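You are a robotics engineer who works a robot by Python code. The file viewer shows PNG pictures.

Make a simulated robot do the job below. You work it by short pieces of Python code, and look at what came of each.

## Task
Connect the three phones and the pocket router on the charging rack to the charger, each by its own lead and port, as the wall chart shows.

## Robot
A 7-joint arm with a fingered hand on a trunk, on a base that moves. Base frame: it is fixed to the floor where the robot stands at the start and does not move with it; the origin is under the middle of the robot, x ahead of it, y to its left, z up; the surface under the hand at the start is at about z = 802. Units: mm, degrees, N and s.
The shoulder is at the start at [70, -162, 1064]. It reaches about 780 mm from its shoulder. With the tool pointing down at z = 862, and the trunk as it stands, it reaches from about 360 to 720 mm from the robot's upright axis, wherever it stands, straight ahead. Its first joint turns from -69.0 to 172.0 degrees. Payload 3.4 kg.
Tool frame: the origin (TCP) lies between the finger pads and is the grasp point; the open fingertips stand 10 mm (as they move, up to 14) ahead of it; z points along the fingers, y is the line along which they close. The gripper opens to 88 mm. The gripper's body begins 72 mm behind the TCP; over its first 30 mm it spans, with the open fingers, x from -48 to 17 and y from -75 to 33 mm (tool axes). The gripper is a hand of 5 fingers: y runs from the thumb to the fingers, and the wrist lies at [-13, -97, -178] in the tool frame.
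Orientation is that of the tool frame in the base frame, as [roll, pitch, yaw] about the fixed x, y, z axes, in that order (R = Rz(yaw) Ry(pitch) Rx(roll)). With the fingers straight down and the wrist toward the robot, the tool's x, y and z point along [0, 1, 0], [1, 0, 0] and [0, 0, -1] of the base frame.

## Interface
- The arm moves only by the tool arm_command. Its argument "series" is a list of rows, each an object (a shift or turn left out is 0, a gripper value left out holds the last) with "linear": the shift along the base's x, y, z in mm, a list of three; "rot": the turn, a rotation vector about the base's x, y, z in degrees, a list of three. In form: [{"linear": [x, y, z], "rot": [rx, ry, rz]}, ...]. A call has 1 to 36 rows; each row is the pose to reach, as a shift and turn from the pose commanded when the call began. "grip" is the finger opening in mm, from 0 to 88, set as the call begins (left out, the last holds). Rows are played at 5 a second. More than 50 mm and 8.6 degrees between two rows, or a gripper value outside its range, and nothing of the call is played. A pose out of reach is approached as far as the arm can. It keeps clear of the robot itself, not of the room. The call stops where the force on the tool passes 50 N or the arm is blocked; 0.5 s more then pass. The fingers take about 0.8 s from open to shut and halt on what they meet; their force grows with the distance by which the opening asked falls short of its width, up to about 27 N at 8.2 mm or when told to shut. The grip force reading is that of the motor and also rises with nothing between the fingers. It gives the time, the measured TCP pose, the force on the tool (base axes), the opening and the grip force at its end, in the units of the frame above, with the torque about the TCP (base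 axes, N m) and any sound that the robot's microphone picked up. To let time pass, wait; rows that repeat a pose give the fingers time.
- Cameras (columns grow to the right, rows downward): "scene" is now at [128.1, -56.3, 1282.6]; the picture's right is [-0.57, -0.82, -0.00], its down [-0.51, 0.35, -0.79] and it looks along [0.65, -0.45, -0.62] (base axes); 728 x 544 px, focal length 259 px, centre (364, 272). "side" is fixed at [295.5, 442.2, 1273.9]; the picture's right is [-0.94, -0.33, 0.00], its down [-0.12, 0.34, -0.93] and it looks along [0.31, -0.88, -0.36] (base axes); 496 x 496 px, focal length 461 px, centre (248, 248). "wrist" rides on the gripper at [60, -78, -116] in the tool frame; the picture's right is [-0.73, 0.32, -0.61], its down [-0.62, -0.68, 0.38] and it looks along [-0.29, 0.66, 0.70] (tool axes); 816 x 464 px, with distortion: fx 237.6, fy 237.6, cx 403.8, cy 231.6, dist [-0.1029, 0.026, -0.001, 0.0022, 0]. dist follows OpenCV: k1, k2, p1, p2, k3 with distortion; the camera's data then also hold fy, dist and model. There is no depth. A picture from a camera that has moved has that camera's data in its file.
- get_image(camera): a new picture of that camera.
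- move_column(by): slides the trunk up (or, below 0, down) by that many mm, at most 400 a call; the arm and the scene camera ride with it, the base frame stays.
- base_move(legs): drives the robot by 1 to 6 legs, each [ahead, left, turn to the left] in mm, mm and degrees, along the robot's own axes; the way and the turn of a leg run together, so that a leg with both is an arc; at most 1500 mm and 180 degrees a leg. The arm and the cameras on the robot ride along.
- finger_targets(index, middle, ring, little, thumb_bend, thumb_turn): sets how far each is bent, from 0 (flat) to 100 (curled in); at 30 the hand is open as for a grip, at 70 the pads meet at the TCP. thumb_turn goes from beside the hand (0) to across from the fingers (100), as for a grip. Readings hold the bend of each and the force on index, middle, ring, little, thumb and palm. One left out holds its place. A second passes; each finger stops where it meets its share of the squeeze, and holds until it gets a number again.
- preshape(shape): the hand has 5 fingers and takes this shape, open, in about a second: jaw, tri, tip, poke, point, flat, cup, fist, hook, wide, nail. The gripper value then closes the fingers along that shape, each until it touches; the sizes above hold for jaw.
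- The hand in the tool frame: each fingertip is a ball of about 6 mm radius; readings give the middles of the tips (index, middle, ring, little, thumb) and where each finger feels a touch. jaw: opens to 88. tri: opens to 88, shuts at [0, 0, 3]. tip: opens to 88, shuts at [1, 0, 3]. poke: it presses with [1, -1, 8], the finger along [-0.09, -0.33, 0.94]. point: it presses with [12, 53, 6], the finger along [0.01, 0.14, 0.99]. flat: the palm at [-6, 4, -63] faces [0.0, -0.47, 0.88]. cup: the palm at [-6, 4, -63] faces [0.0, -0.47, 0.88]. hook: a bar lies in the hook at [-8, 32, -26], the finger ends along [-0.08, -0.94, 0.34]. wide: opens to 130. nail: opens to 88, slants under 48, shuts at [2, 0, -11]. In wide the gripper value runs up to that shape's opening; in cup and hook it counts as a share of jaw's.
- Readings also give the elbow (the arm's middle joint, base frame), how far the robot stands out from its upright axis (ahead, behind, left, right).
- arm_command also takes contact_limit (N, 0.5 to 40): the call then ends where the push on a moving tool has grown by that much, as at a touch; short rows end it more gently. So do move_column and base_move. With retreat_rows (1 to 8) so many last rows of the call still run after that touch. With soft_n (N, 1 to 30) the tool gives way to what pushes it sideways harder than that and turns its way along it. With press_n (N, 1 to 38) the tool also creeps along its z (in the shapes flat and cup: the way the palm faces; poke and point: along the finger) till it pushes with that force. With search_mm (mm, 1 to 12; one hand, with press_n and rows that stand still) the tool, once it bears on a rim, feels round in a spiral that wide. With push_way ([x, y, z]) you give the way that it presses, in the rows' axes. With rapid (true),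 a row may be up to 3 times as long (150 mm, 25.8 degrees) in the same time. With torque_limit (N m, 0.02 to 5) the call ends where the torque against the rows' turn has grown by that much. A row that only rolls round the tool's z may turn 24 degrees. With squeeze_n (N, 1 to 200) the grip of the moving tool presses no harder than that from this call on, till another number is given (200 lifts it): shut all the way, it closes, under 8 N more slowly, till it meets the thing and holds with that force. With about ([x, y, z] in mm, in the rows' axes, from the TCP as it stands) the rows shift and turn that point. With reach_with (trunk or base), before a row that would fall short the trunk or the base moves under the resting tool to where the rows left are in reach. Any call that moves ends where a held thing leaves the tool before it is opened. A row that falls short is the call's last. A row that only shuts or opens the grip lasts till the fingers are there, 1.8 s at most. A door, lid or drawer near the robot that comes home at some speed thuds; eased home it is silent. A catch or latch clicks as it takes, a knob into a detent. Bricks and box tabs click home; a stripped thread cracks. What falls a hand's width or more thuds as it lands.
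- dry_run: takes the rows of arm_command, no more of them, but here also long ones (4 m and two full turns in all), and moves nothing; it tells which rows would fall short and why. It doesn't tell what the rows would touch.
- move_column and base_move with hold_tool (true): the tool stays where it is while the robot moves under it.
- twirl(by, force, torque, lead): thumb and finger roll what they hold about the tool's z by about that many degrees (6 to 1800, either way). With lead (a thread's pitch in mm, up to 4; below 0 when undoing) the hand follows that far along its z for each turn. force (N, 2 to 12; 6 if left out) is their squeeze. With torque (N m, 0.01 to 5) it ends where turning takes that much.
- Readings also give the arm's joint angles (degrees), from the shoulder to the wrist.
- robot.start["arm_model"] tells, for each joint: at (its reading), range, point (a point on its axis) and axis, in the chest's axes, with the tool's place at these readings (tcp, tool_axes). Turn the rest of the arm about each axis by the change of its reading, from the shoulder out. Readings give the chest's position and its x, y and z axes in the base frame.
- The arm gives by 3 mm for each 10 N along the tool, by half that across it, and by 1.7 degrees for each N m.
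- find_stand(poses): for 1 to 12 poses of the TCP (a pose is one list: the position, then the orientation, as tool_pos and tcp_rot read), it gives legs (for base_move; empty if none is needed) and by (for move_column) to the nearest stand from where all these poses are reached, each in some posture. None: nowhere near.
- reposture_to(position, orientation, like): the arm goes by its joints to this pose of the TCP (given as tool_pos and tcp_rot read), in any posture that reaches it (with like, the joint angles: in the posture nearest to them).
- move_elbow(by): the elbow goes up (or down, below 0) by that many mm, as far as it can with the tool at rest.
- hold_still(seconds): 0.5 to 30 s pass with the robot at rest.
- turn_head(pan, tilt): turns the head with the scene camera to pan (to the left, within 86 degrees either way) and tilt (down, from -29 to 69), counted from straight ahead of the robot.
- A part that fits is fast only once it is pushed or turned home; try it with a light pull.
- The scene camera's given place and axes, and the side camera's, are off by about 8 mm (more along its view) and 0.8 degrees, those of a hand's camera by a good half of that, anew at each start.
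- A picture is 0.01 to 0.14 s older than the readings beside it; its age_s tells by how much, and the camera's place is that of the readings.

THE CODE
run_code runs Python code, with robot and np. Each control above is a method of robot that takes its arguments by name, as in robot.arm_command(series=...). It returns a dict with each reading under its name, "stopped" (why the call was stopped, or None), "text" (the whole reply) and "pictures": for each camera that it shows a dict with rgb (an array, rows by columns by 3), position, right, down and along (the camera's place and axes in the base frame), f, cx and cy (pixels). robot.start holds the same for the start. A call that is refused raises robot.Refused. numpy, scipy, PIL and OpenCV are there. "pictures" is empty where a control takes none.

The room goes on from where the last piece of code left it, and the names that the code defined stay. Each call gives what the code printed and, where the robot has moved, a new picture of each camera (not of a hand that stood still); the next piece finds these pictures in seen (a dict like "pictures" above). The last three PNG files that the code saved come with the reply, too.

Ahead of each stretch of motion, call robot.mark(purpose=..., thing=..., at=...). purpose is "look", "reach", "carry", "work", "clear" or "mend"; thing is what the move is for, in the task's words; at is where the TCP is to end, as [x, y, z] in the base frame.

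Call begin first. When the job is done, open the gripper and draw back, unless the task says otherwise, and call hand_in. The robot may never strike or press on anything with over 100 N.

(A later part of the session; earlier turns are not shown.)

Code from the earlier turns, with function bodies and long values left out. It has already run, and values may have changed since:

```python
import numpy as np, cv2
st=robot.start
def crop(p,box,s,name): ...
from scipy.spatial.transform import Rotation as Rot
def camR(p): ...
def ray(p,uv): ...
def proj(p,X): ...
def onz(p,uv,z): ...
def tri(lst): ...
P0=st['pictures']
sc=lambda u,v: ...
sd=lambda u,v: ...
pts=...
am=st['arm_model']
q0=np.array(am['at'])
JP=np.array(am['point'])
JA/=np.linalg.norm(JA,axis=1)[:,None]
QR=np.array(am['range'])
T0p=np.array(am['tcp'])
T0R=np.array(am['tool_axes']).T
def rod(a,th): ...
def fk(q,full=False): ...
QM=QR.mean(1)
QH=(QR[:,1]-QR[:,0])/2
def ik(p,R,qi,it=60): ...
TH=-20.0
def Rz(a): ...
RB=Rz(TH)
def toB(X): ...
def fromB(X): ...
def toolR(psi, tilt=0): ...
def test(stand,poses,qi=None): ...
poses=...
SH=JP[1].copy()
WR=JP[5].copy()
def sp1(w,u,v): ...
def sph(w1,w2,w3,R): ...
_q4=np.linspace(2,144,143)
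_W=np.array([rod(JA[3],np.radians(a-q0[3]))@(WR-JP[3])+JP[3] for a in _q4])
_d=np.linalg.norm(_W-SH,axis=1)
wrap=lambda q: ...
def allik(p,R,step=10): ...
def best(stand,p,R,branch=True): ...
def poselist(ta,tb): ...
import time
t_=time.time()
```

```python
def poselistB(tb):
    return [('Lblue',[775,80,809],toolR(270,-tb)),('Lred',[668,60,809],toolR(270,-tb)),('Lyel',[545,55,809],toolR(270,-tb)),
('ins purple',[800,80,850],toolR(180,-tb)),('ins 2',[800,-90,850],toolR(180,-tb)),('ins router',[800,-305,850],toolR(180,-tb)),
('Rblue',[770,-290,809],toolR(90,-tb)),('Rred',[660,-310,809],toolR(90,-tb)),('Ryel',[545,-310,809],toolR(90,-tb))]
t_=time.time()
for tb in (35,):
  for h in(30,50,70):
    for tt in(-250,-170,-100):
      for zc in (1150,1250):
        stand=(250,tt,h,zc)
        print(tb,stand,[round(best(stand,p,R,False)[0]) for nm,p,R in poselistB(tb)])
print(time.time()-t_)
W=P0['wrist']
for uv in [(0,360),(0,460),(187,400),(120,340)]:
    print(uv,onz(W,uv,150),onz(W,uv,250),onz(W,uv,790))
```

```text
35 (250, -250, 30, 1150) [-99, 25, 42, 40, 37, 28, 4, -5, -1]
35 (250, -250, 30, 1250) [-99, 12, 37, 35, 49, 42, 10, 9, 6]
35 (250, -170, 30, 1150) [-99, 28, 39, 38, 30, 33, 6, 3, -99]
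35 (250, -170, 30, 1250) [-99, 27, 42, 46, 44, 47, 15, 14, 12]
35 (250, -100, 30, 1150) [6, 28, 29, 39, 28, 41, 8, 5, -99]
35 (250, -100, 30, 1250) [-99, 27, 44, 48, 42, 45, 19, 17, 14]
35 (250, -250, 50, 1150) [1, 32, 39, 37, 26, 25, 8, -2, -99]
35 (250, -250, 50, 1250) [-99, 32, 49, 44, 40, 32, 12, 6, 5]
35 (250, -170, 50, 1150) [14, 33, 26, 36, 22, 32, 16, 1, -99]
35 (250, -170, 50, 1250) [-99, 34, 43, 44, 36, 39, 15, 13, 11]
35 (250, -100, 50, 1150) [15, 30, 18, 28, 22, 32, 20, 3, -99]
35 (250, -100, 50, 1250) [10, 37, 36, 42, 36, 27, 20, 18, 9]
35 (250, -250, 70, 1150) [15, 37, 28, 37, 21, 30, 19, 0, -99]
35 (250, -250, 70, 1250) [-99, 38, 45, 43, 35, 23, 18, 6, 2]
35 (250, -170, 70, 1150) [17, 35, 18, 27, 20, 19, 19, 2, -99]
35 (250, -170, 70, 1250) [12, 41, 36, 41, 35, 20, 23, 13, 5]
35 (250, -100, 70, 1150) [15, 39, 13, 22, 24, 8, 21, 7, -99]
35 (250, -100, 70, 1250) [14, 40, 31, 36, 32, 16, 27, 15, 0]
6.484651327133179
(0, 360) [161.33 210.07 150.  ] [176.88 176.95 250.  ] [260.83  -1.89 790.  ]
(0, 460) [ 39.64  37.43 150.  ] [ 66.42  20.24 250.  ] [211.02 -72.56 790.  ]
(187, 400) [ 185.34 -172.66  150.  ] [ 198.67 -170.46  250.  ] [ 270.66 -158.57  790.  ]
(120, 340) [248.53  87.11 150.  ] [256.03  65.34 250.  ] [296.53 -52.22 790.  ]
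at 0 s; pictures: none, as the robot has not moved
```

```python
LOG=[]
def show(r,keys=('stopped','tool_pos','tcp_rot','ft_force','torque','gripper_width','finger_force','finger forces','fingertips','joint angles','robot x, y, heading','chest position')):
    for k in keys:
        if k in r: print(k,r[k])
robot.mark(purpose='reach',thing='green lead',at=[float(x) for x in fromB([721,-304,809])])
r=robot.preshape(shape='tip'); print(r['text'])
d=fromB([260,-110,0]); th=30
a=Rz(-th/2)@d/np.sinc(th/2/180)
print(a)
r=robot.base_move(legs=[[float(a[0]),float(a[1]),th]]); print(r['text'])
print(toB(r['chest position']),toB(r['tool_pos']))
```

```text
time: 0.9
tool_pos: [405.5, -209.4, 1118.0]
tcp_rot: [-179.9, -0.3, 89.9]
ft_force: [-0.6, 0.5, -0.3]
torque: [-0.02, -0.02, -0.03]
gripper_width: 87.9
finger_force: 0.1
shape: tip
bend: [31.0, 90.0, 92.0, 92.0, 33.0, 97.0]
finger forces: [0.0, 0.0, 0.0, 0.1, 0.0, 0.0]
fingertips: [[0.6, 49.9, 1.9], [-8.5, -2.5, -35.2], [-21.2, -5.2, -41.9], [-30.9, -7.4, -46.1], [-0.2, -49.9, 1.1]]
joint angles: [157.8, 59.7, -119.5, 119.9, 102.0, -80.7, 55.4]
elbow: [152.2, -415.8, 1220.7]
trunk travel left (down, up): [-550.0, 390.0]
robot x, y, heading: [0.2, 0.4, -0.3]
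stands out: [462.0, 261.0, 261.0, 490.0]
chest position: [-0.2, -1.9, 1064.2]
chest axes: [[1.0, 0.0, -0.0002], [0.0, 1.0, 0.002], [0.0002, -0.002, 1.0]]
head pan, tilt: [-34.6, 37.9]
[ 151.61 -241.99    0.  ]
time: 3.0
tool_pos: [663.1, -167.7, 1118.9]
tcp_rot: [180.0, -0.1, 120.0]
ft_force: [-0.8, -0.1, 0.6]
torque: [0.01, -0.02, -0.01]
gripper_width: 87.9
finger_force: 0.0
shape: tip
bend: [31.0, 93.0, 95.0, 96.0, 30.0, 97.0]
finger forces: [0.1, 0.0, 0.0, 0.1, 0.0, 0.1]
fingertips: [[0.6, 49.9, 1.9], [-8.2, -2.9, -38.8], [-20.5, -5.3, -46.2], [-30.3, -7.4, -52.0], [-0.2, -49.9, 1.1]]
joint angles: [157.8, 59.5, -119.4, 119.9, 102.1, -80.7, 55.5]
elbow: [546.2, -475.5, 1224.6]
trunk travel left (down, up): [-550.0, 390.0]
robot x, y, heading: [209.5, -191.0, 29.9]
stands out: [461.0, 261.0, 261.0, 488.0]
chest position: [210.9, -193.0, 1063.7]
chest axes: [[0.8664, 0.4994, 0.0007], [-0.4994, 0.8664, 0.0009], [-0.0001, -0.0012, 1.0]]
head pan, tilt: [-34.6, 37.9]
[ 264.19 -109.23 1063.7 ] [ 680.47   69.21 1118.9 ]
at 3 s; pictures: scene, wrist, side
```

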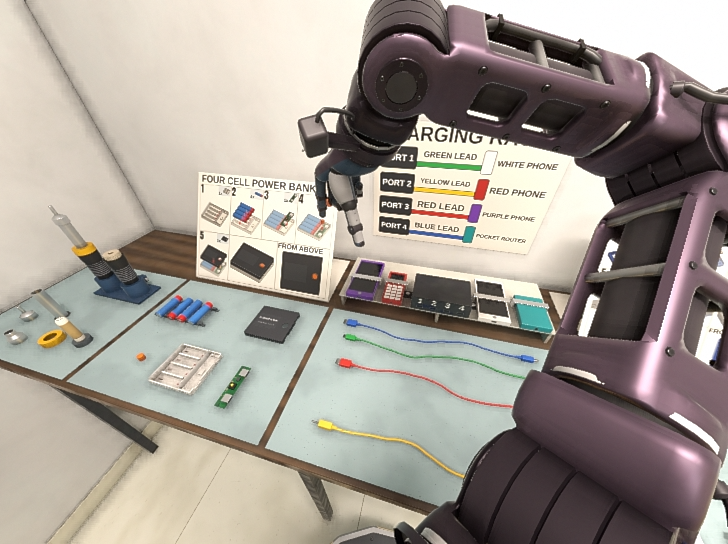

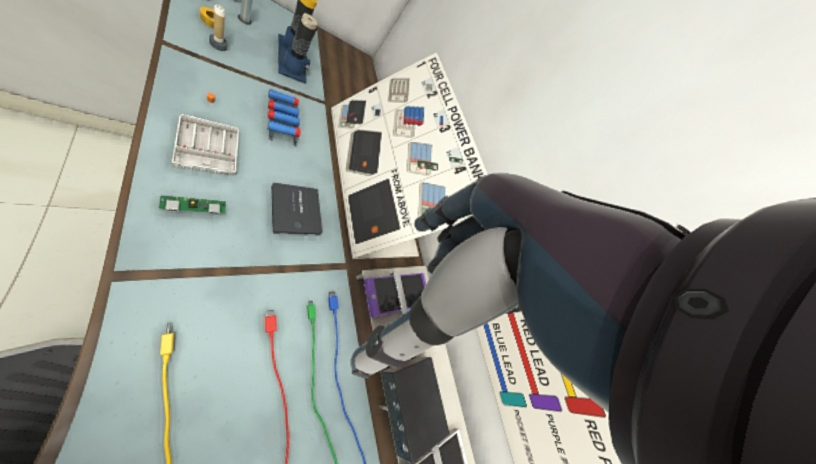

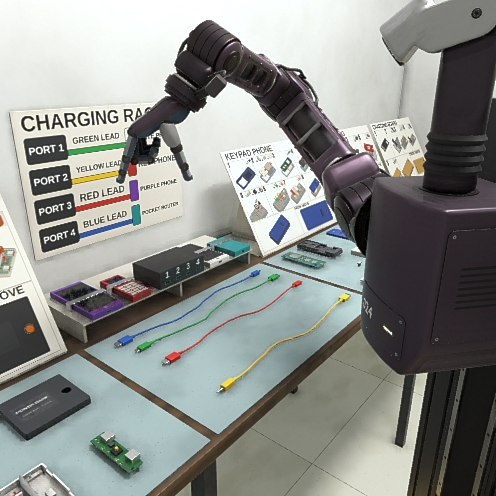

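```python
P1=dict(seen); R1=r
crop(P1['side'],(100,60,230,200),8,'a.png')
crop(P1['wrist'],(140,260,460,464),4.5,'b.png')
crop(P1['scene'],(320,250,570,400),6,'c.png')
for k,p in P1.items(): print(k,{a:(b if a!='rgb' else b.shape) for a,b in p.items()})
```

```text
scene {'position': array([ 347.7, -175.9, 1282.8]), 'right': array([-0.08, -1.  , -0.  ]), 'down': array([-0.61,  0.05, -0.79]), 'along': array([ 0.79, -0.06, -0.61]), 'f': 258.7, 'cx': 364.0, 'cy': 272.0, 'age_s': 0.041, 'rgb': (544, 728, 3)}
wrist {'position': array([ 566.8, -155.5, 1234.5]), 'right': array([ 0.64, -0.47,  0.61]), 'down': array([-0.28, -0.88, -0.38]), 'along': array([ 0.71,  0.08, -0.7 ]), 'f': 237.6, 'cx': 403.8, 'cy': 231.6, 'fy': 237.6, 'dist': array([-0.1 ,  0.03, -0.  ,  0.  ,  0.  ]), 'model': 'radial', 'age_s': 0.049, 'rgb': (464, 816, 3)}
side {'position': array([ 295.5,  442.2, 1273.9]), 'right': array([-0.94, -0.33,  0.  ]), 'down': array([-0.12,  0.34, -0.93]), 'along': array([ 0.31, -0.88, -0.36]), 'f': 461.1, 'cx': 248.0, 'cy': 248.0, 'age_s': 0.032, 'rgb': (496, 496, 3)}
at 3 s; pictures: a.png, b.png, c.png
```

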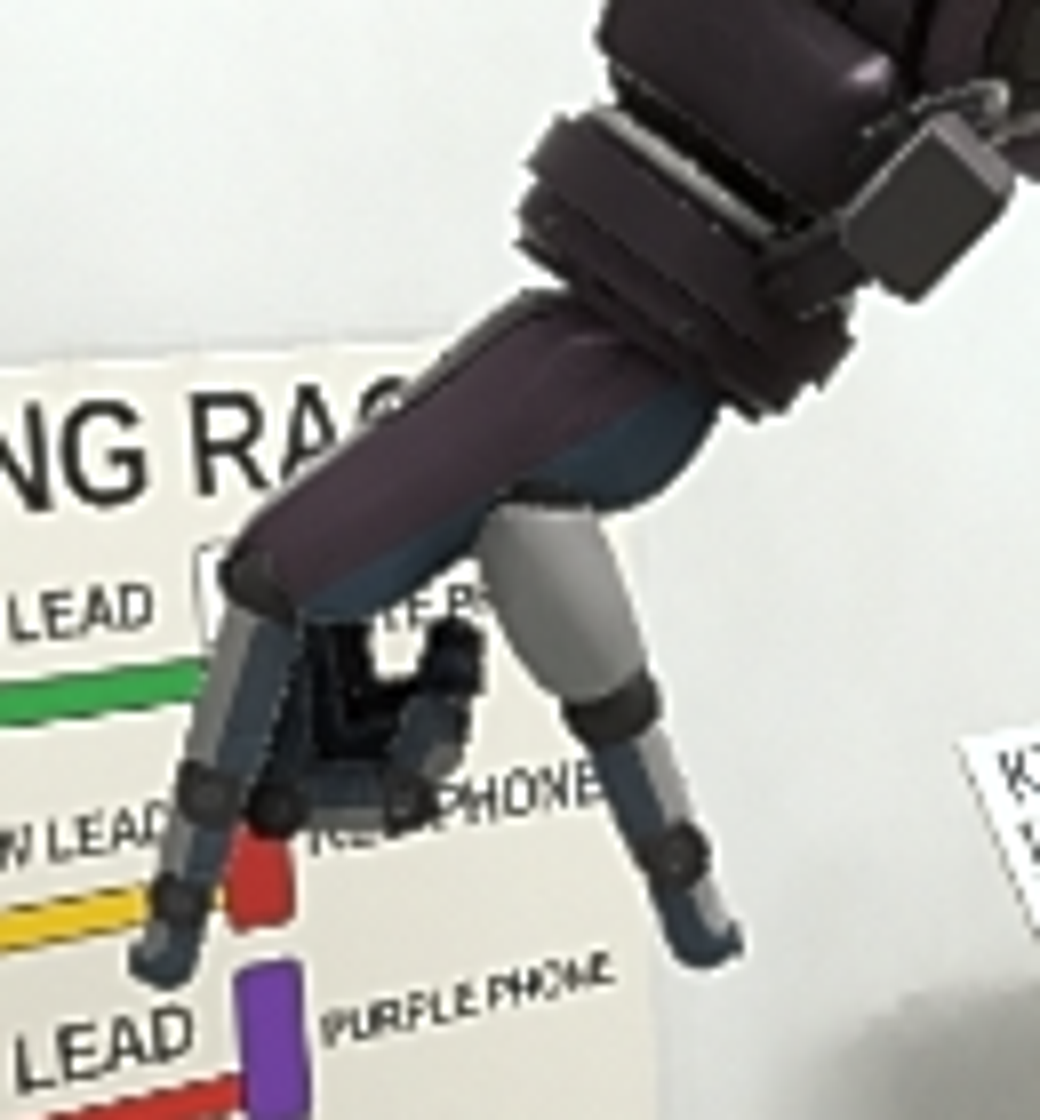

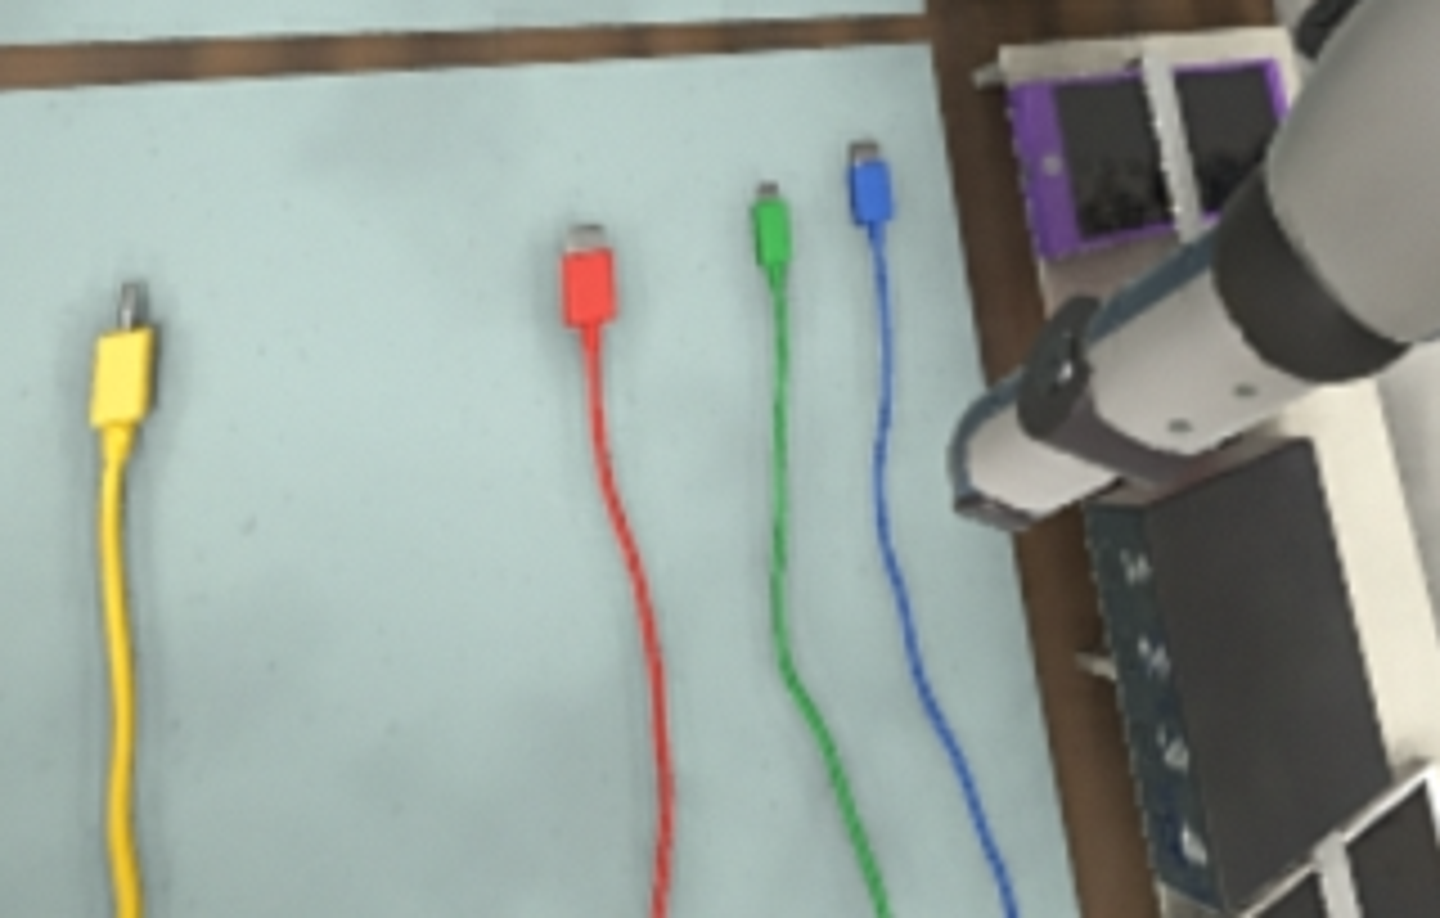

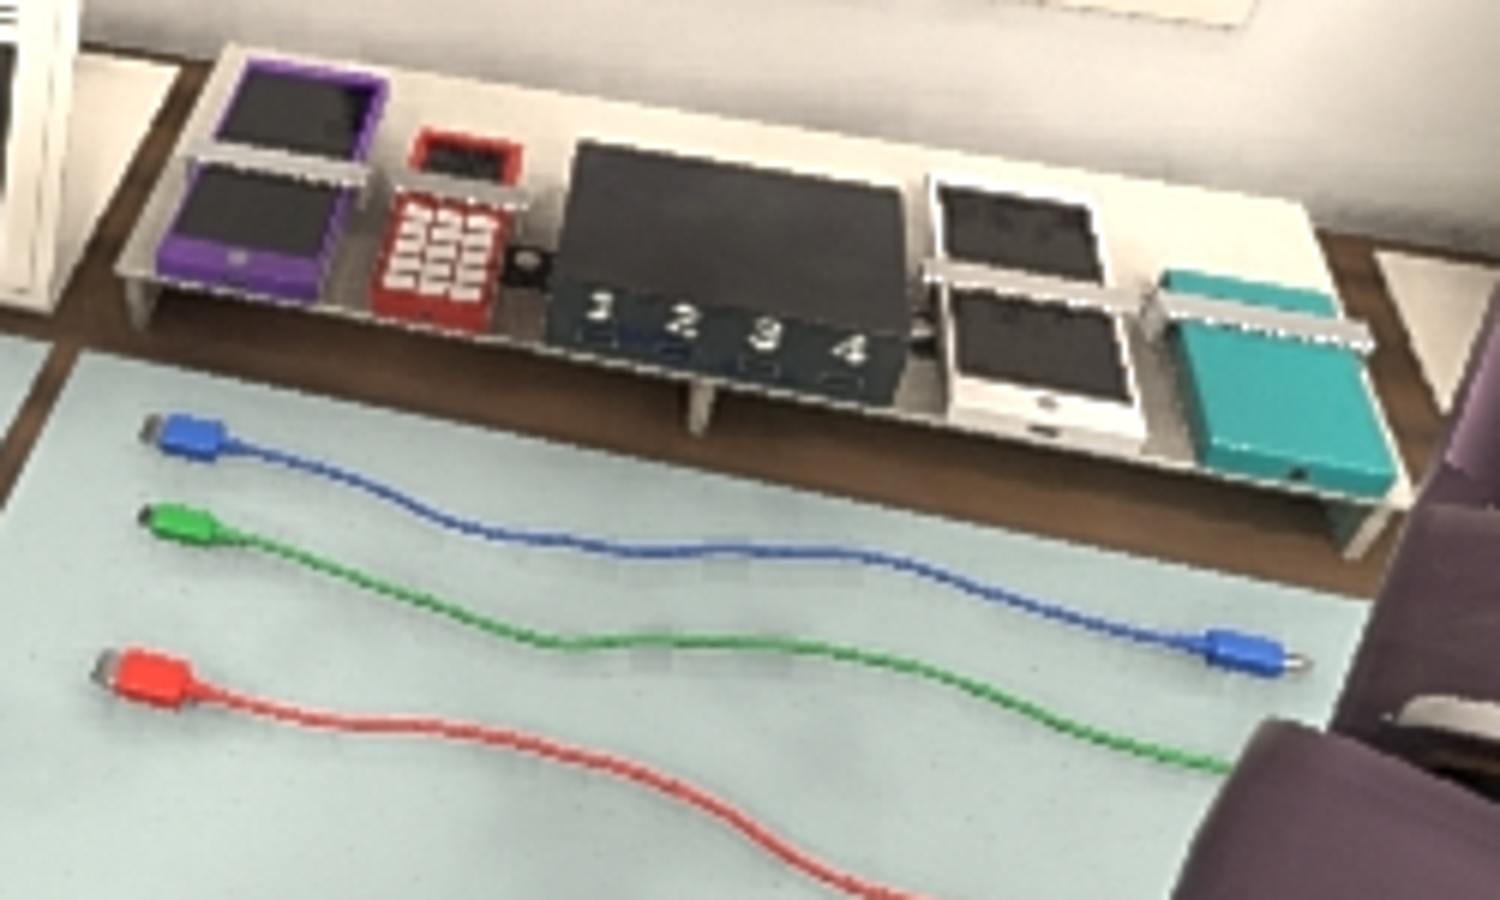

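```python
from scipy.interpolate import CubicSpline, PchipInterpolator
from scipy.spatial.transform import RotationSpline, Slerp
CUR={'r':r}
VIEWS=[]
def pose(r=None):
    r=r or CUR['r']
    return toB(r['tool_pos']), RB.T@Rot.from_euler('xyz',r['tcp_rot'],degrees=True).as_matrix()
def ypr(R):  # psi, lean(B), roll
    M=R@np.diag([1.,-1,-1]); a=Rot.from_matrix(M).as_euler('ZYX',degrees=True); return np.array([a[0]%360,a[1],a[2]])
def rec(r,name=''):
    CUR['r']=r; LOG.append((name,{k:v for k,v in r.items() if k!='pictures'}))
    if r.get('pictures') and 'wrist' in r['pictures']:
        VIEWS.append(dict(name=name,r={k:v for k,v in r.items() if k!='pictures'},pics=r['pictures']))
    return r
def brief(r=None):
    r=r or CUR['r']; p,R=pose(r)
    print('t',r['time'],'stop',r['stopped'],'| p',p,'ypr',ypr(R),'| F',toB(r['ft_force']),'T',toB(r['torque']),'| w',r['gripper_width'],'ff',r['finger_force'],r['finger forces'],'| q',np.round(r['joint angles']),'view',len(VIEWS)-1)
    for k in r:
        if k not in st and k not in('pictures',): print('   ',k,r[k])
def rows(wps,v=40,w=7,ease=True,start=None):
    p0,R0=start or pose()
    P=[p0]+[np.array(p,float) for p,R in wps]; Rs=[R0]+[(R if R is not None else R0) for p,R in wps]
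    seg=[max(np.linalg.norm(P[i+1]-P[i])/v,np.degrees(Rot.from_matrix(Rs[i+1]@Rs[i].T).magnitude())/w,1e-3) for i in range(len(wps))]
    s=np.r_[0,np.cumsum(seg)]
    fp=PchipInterpolator(s,np.array(P)); fr=Slerp(s,Rot.from_matrix(np.array(Rs)))
    n=int(np.ceil(s[-1]))+(2 if ease and s[-1]>1.5 else 0)
    while True:
        wt=np.ones(n)
        if ease and n>=4: wt[0]=wt[-1]=0.35; wt[1]=wt[-2]=0.8
        ss=np.minimum(np.cumsum(wt)/wt.sum()*s[-1],s[-1])
        pp=fp(ss); rr=fr(ss)
        dp=np.linalg.norm(np.diff(np.vstack([p0,pp]),axis=0),axis=1).max()
        if dp<48: break
        n+=1
    return [{'linear':[float(x) for x in fromB(pp[i]-p0)],'rot':[float(x) for x in fromB(Rot.from_matrix(rr[i].as_matrix()@R0.T).as_rotvec(degrees=True))]} for i in range(n)]
def go(wps,name='',v=40,w=7,ease=True,hold=0,**kw):
    s=rows(wps,v,w,ease); s+= [s[-1]]*hold
    r=rec(robot.arm_command(series=s,**kw),name); brief(r); return r
def dry(wps,start=None):
    print(robot.dry_run(series=rows(wps,start=start))['text'])
def mark(pu,th,p): robot.mark(purpose=pu,thing=th,at=[float(x) for x in fromB(p)])
VIEWS.append(dict(name='start',r={k:v for k,v in st.items() if k!='pictures'},pics=P0))
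VIEWS.append(dict(name='stand',r={k:v for k,v in R1.items() if k!='pictures'},pics=P1))
print(ypr(toolR(90,-25)),ypr(pose()[1]))
for zc in(1150,1200,1250):
    print(zc,[round(best((264,-109,50,zc),p,R,False)[0]) for nm,p,R in poselistB(25)])
r=rec(robot.move_column(by=150,hold_tool=True)); brief()
dry([([700,-130,990],toolR(115,-15)),([721,-290,890],toolR(90,-25)),([721,-300,812],toolR(90,-25)),([750,-200,870],toolR(140,-25)),([800,-64,850],toolR(180,-25))])
```

```text
[90. 25.  0.] [140.   -0.1   0. ]
1150 [15, 29, 18, 30, 23, 31, 16, 0, -99]
1200 [16, 33, 25, 36, 29, 39, 22, 9, 2]
1250 [15, 34, 34, 43, 37, 38, 21, 19, 5]
t 5.8 stop None | p [ 682.44   67.58 1117.  ] ypr [140.   -0.1   0.2] | F [ 0.87  0.53 -0.4 ] T [-0.02  0.02  0.02] | w 87.9 ff 0.1 [0.1, 0.1, 0.0, 0.0, 0.0, 0.1] | q [ 144.   68. -130.  139.   76.  -69.   72.] view 1
would fall short: row 2, 3, 4, 5, 6, 7, 8, 9, 10, 11, 12, 13, 14, 15, 16, 17, 18, 19, 20, 21, 22, 23, 24, 25 (row 2: joint 4 at its end (1 is at the shoulder); short by 4.0 mm and 0.0 degrees; another posture of the arm reaches the last pose; with reach_with the robot looks for a place from which the rows are in reach)
fingertips at the last pose, as now bent (base frame): [[747.0, -287.0, 849.0], [720.0, -333.0, 890.0], [727.0, -339.0, 902.0], [732.0, -341.0, 911.0], [713.0, -380.0, 850.0]]
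at 6 s; pictures: scene, wrist, side
```

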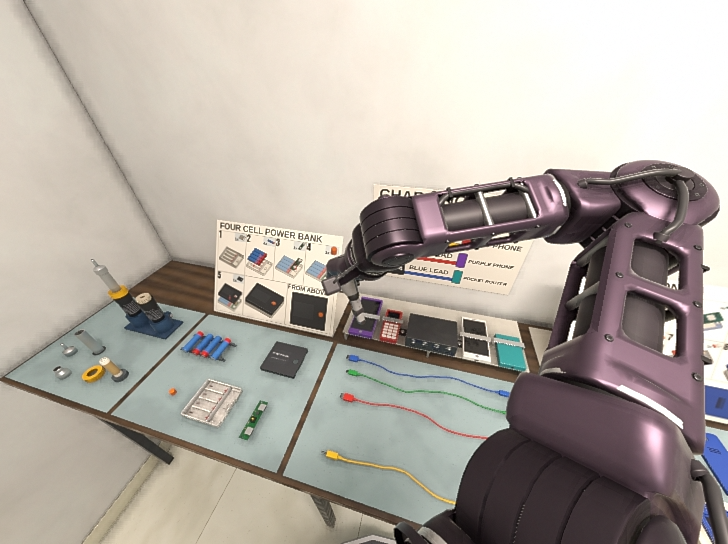

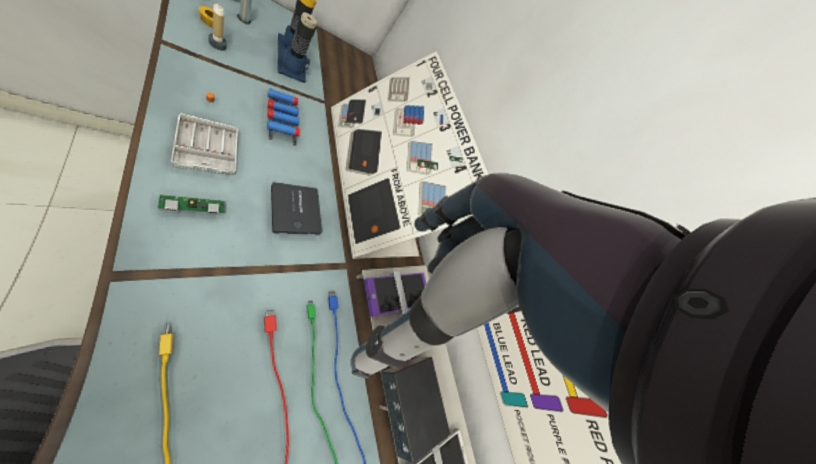

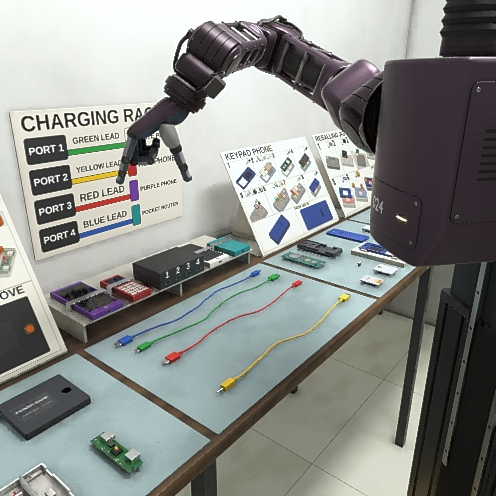

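```python
def wd(p,R):
    ch=toB(CUR['r']['chest position']); sh=ch+Rz(CUR['r']['robot x, y, heading'][2]-TH)@SH
    return np.linalg.norm(np.array(p)+R@np.array([-13,-97,-178])-sh)
path=[([725,40,960],toolR(135,-15)),([735,-120,890],toolR(115,-25)),([721,-285,865],toolR(90,-25)),([721,-300,812],toolR(90,-25)),([735,-270,860],toolR(110,-25)),([760,-160,865],toolR(150,-25)),([800,-64,850],toolR(180,-25))]
print([round(wd(*x)) for x in path])
dry(path)
```

```text
[264, 249, 269, 310, 277, 291, 360]
would fall short: row 8, 9, 10, 11, 12, 13, 14, 15 (row 8: joint 3, 6 at its end (1 is at the shoulder); short by 33.0 mm and 4.0 degrees; another posture of the arm reaches the last pose; with reach_with the robot looks for a place from which the rows are in reach)
fingertips at the last pose, as now bent (base frame): [[747.0, -287.0, 849.0], [720.0, -333.0, 890.0], [727.0, -339.0, 902.0], [732.0, -341.0, 911.0], [713.0, -380.0, 850.0]]
at 6 s; pictures: scene, wrist, side
```

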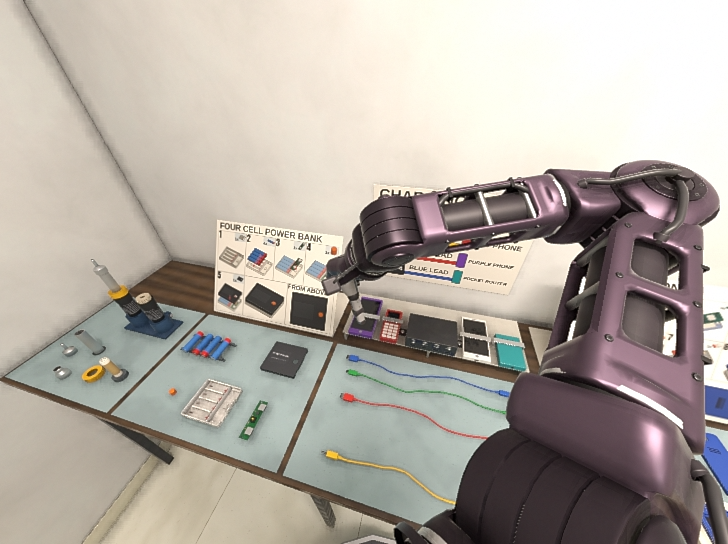

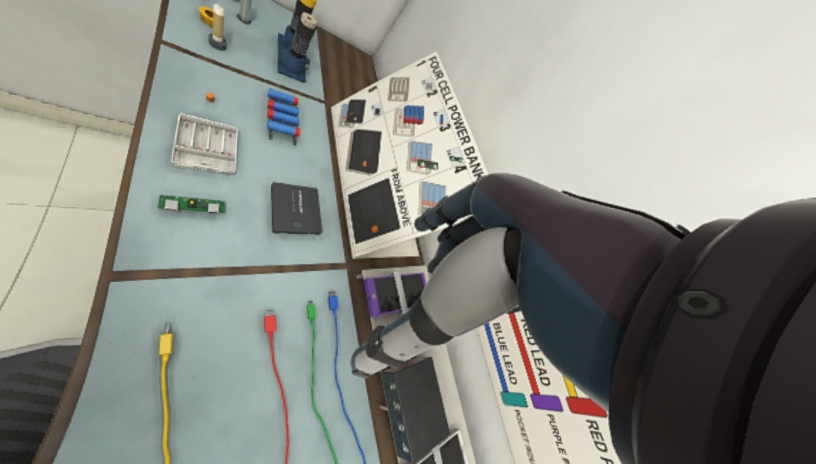

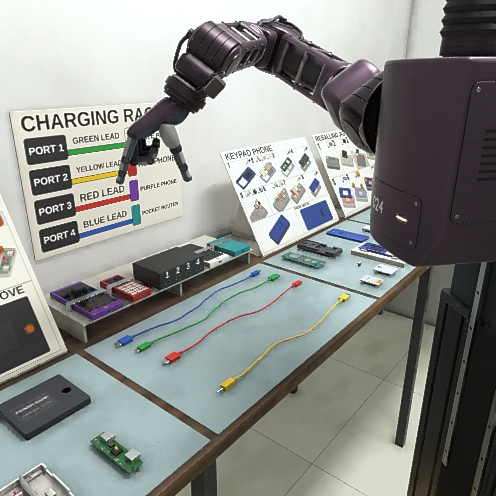

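```python
for mid in [(170,735),(160,745)]:
    path=[([mid[1],30,930],toolR(mid[0],-20)),([mid[1],-130,890],toolR(mid[0],-25)),([735,-270,875],toolR(135,-25)),([721,-296,850],toolR(90,-25)),([721,-300,812],toolR(90,-25))]
    print([round(wd(*x)) for x in path]); dry(path)
for p,R in path+[([538,-310,809],toolR(90,-25)),([660,-310,809],toolR(90,-25))]:
    for zc in (1214,1280):
        b=best((264,-109,50,zc),p,R,False); print(zc,p,round(b[0]),b[1].round(0),b[2].round(0))
```

```text
[280, 276, 287, 282, 310]
every row is in reach
fingertips at the last pose, as now bent (base frame): [[620.0, -545.0, 811.0], [575.0, -518.0, 852.0], [569.0, -525.0, 864.0], [566.0, -530.0, 873.0], [527.0, -511.0, 812.0]]
[282, 271, 287, 282, 310]
every row is in reach
fingertips at the last pose, as now bent (base frame): [[620.0, -545.0, 811.0], [575.0, -518.0, 852.0], [569.0, -525.0, 864.0], [566.0, -530.0, 873.0], [527.0, -511.0, 812.0]]
1214 [745, 30, 930] 11 [ 46.  79. -70. 133.  28. -61.  42.] [ 139. -458.  -51.]
1280 [745, 30, 930] 19 [ 29.  73. -62. 125.  17. -57.  44.] [ 137. -447.  -94.]
1214 [745, -130, 890] 9 [-56.  49.  34. 135.  32. -48.  -3.] [ -76. -404. -124.]
1280 [745, -130, 890] 19 [-46.  40.  23. 125.  28. -43. -13.] [ -78. -367. -177.]
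1214 [735, -270, 875] 13 [-49.  15.  54. 131.  39. -58. -27.] [-138. -264. -205.]
1280 [735, -270, 875] 23 [-42.  10.  49. 121.  36. -50. -37.] [-120. -232. -234.]
1214 [721, -296, 850] 12 [  68.    5.  131.  132.   -3.  -69. -121.] [ 346. -210. -132.]
1280 [721, -296, 850] 16 [  48.   -7.  125.  120.    3.  -60. -101.] [ 290. -147. -218.]
1214 [721, -300, 812] 16 [  51.   -5.  124.  126.   -0.  -65. -101.] [ 300. -156. -208.]
1280 [721, -300, 812] 21 [-31.   3.  41. 112. -11. -60.  15.] [ -71. -196. -274.]
1214 [538, -310, 809] 1 [-65. -18.  29. 140. -20. -50.  28.] [-191.  -79. -148.]
1280 [538, -310, 809] 5 [-58. -18.  30. 125. -27. -41.  31.] [-169.  -76. -180.]
1214 [660, -310, 809] 12 [-50.   5.  37. 132.  -8. -68.  27.] [-149. -205. -215.]
1280 [660, -310, 809] 21 [-42.  -2.  37. 118. -14. -55.  22.] [-119. -166. -246.]
at 6 s; pictures: scene, wrist, side
```

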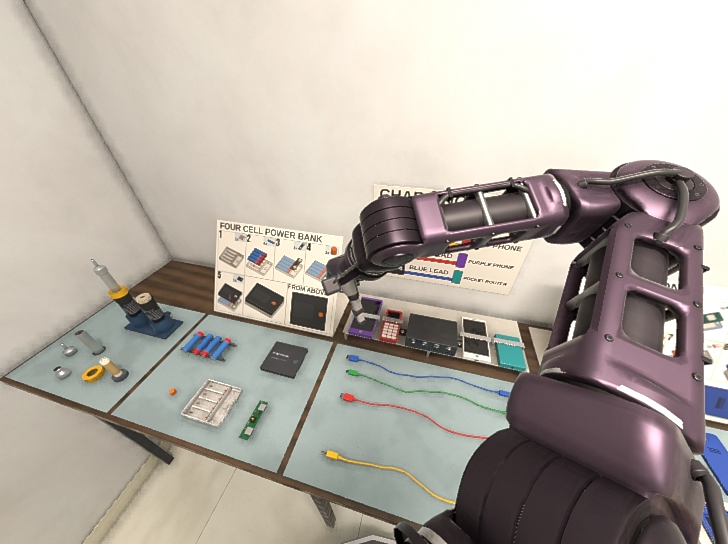

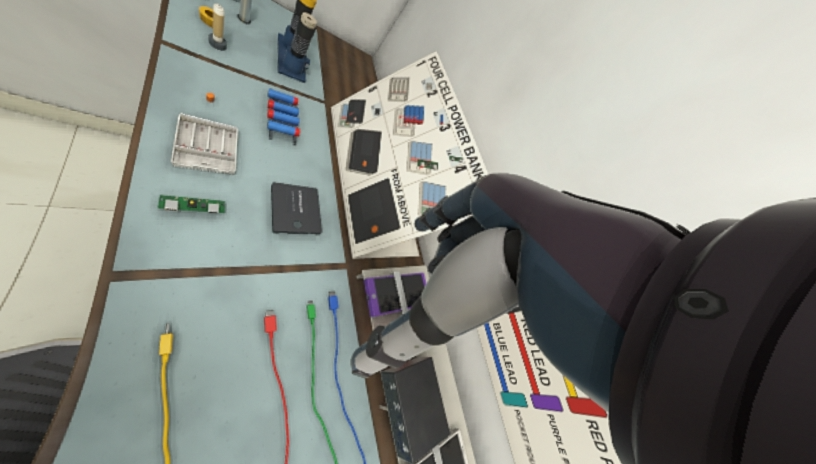

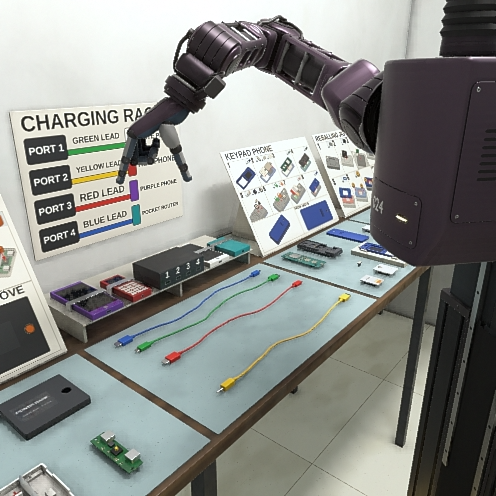

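```python
mark('reach','green lead, charger plug',[721,-300,809])
r=go([([750,45,885],toolR(172,-25))],'pass1',grip=26)
print(r['fingertips'],r['bend'],r['elbow'])
def wcrop(i,box,s,name): return crop(VIEWS[i]['pics']['wrist'],box,s,name)
wcrop(-1,(200,100,600,464),3.5,'a.png')
```

```text
t 8.4 stop None | p [749.07  46.5  884.7 ] ypr [171.7  24.8  -0.4] | F [ 0.05  0.44 -0.5 ] T [0.03 0.   0.01] | w 22.1 ff 0.0 [0.0, 0.0, 0.0, 0.0, 0.1, 0.0] | q [  84.   73. -122.  126.   12.  -48.   52.] view 1
    joints allow a turn about the tool's z of [30.0, -170.0]
[[-0.1, 18.2, 3.6], [-7.6, -3.1, -39.5], [-20.5, -5.3, -46.2], [-30.3, -6.9, -52.0], [-0.2, -19.4, 2.7]] [58.0, 93.0, 95.0, 96.0, 60.0, 100.0] [591.3, -491.4, 1186.8]
at 8 s; pictures: scene, wrist, side, a.png
```

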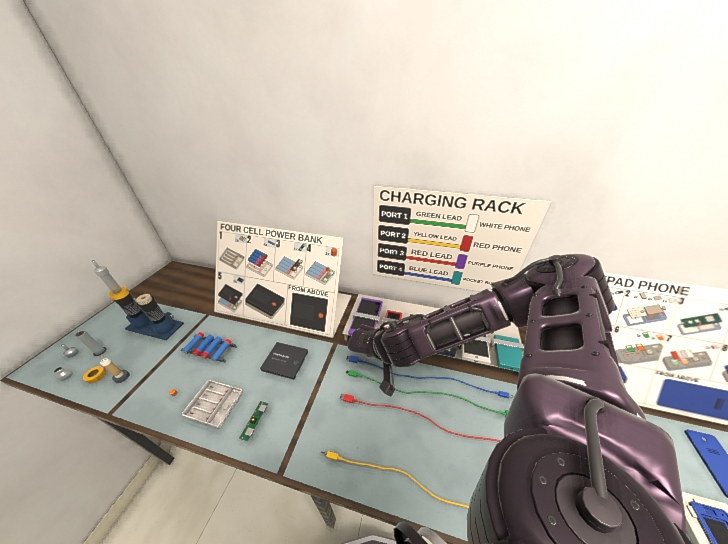

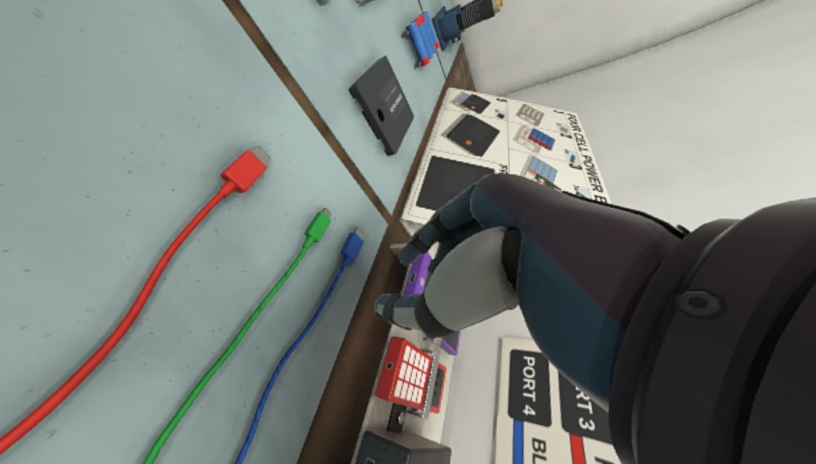

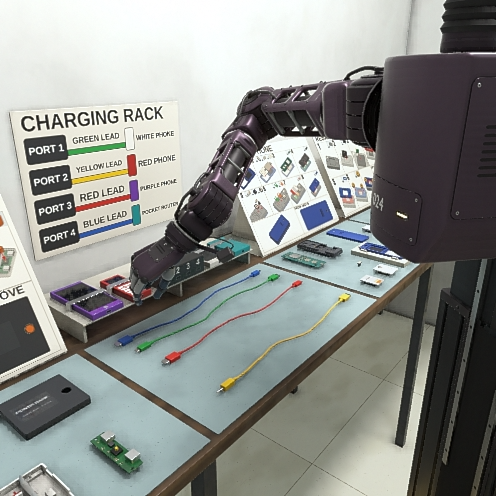

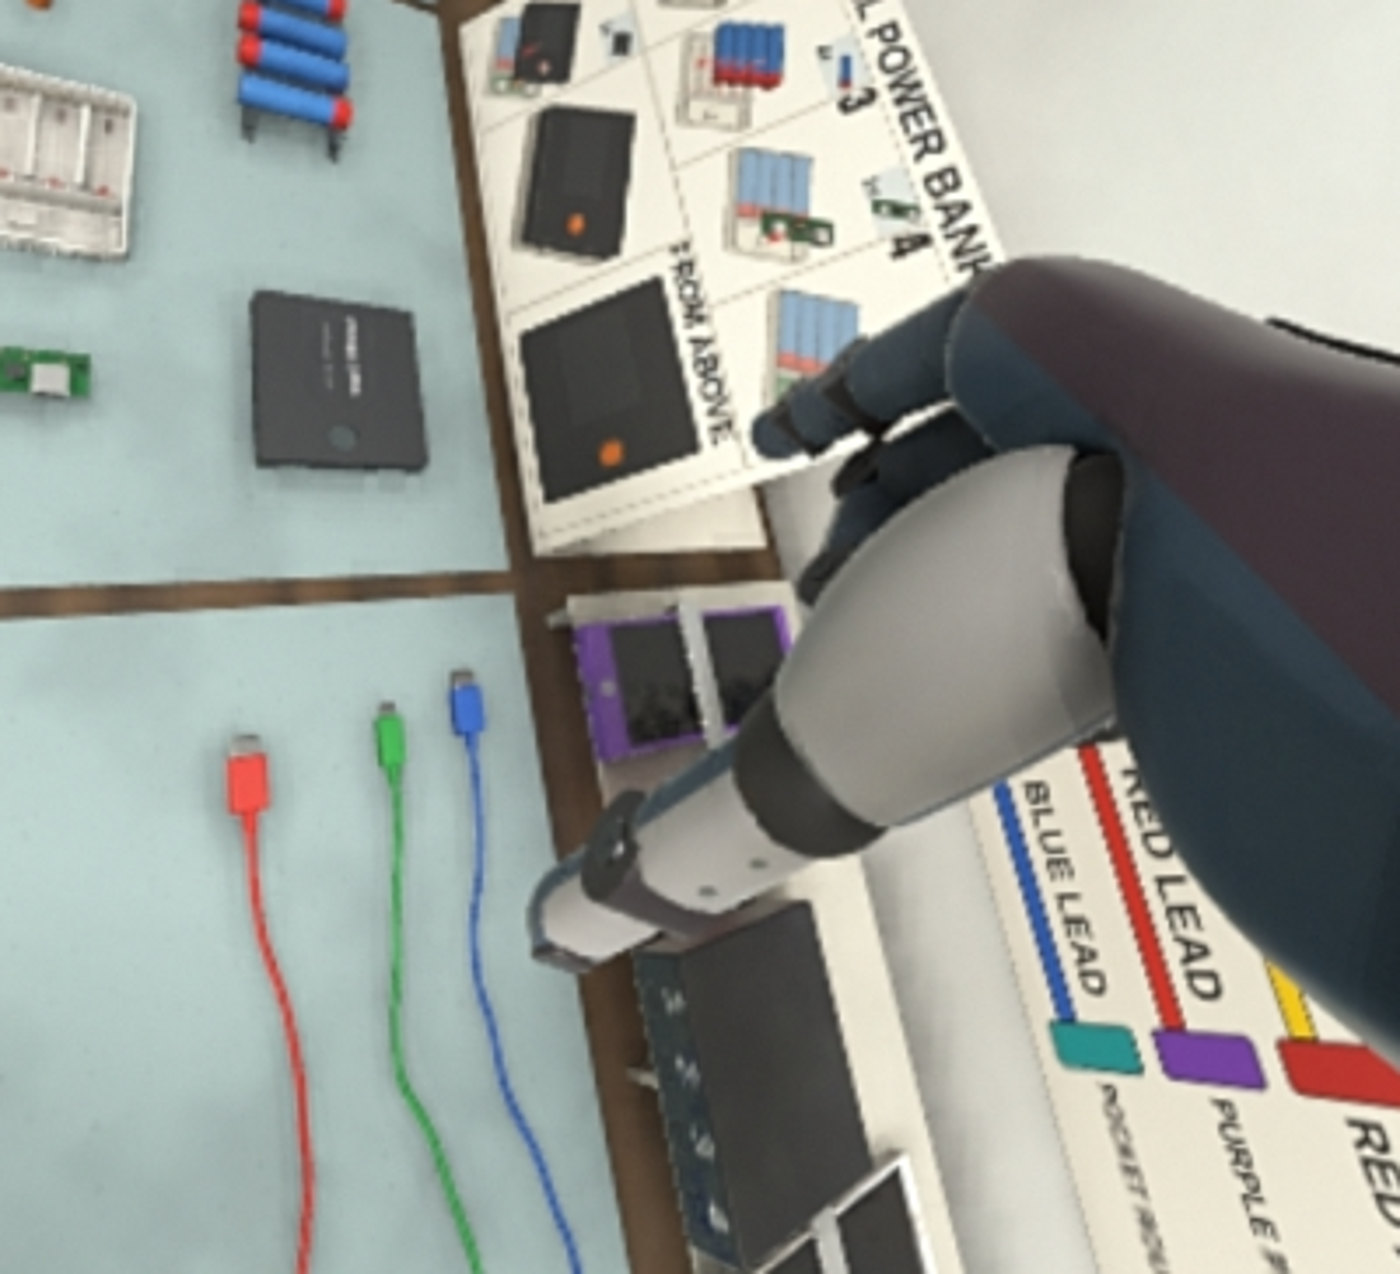

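```python
def snap(name='',cams=('wrist',)):
    pics={}
    for c in cams:
        g=robot.get_image(camera=c); pics.update(g['pictures'])
    VIEWS.append(dict(name=name,r={k:v for k,v in CUR['r'].items() if k!='pictures'},pics=pics)); return len(VIEWS)-1
def go(wps,name='',v=40,w=7,ease=True,hold=0,**kw):
    s=rows(wps,v,w,ease); s+= [s[-1]]*hold
    r=rec(robot.arm_command(series=s,**kw),name); snap(name); brief(r); return r
g=robot.get_image(camera='wrist'); print(g.keys()); print(g['text'])
snap('pass1')
r=go([([755,-75,872],toolR(178,-25))],'pass2')
r=go([([750,-215,868],toolR(165,-25))],'pass3')
wcrop(-2,(200,100,600,464),3.5,'a.png')
wcrop(-1,(200,100,600,464),3.5,'b.png')
```

```text
dict_keys(['stopped', 'text', 'taken', 'pictures'])
taken
t 10.1 stop None | p [754.98 -76.17 876.2 ] ypr [178.3  25.1   0. ] | F [ 1.19 -0.63  0.  ] T [0.02 0.01 0.01] | w 22.1 ff 0.0 [0.0, 0.0, 0.0, 0.1, 0.0, 0.1] | q [  80.   98. -124.  127.    8.  -25.   34.] view 3
    joints allow a turn about the tool's z of [50.0, 0.0]
t 12.3 stop None | p [ 750.48 -215.84  867.4 ] ypr [164.8  25.1   0. ] | F [ 0.43 -0.59 -0.1 ] T [ 0.03  0.   -0.02] | w 22.1 ff 0.0 [0.0, 0.0, 0.0, 0.1, 0.1, 0.0] | q [  81.  120. -131.  124.   -3.  -14.   39.] view 4
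    joints allow a turn about the tool's z of [40.0, -130.0]
at 12 s; pictures: scene, wrist, side, a.png, b.png
```

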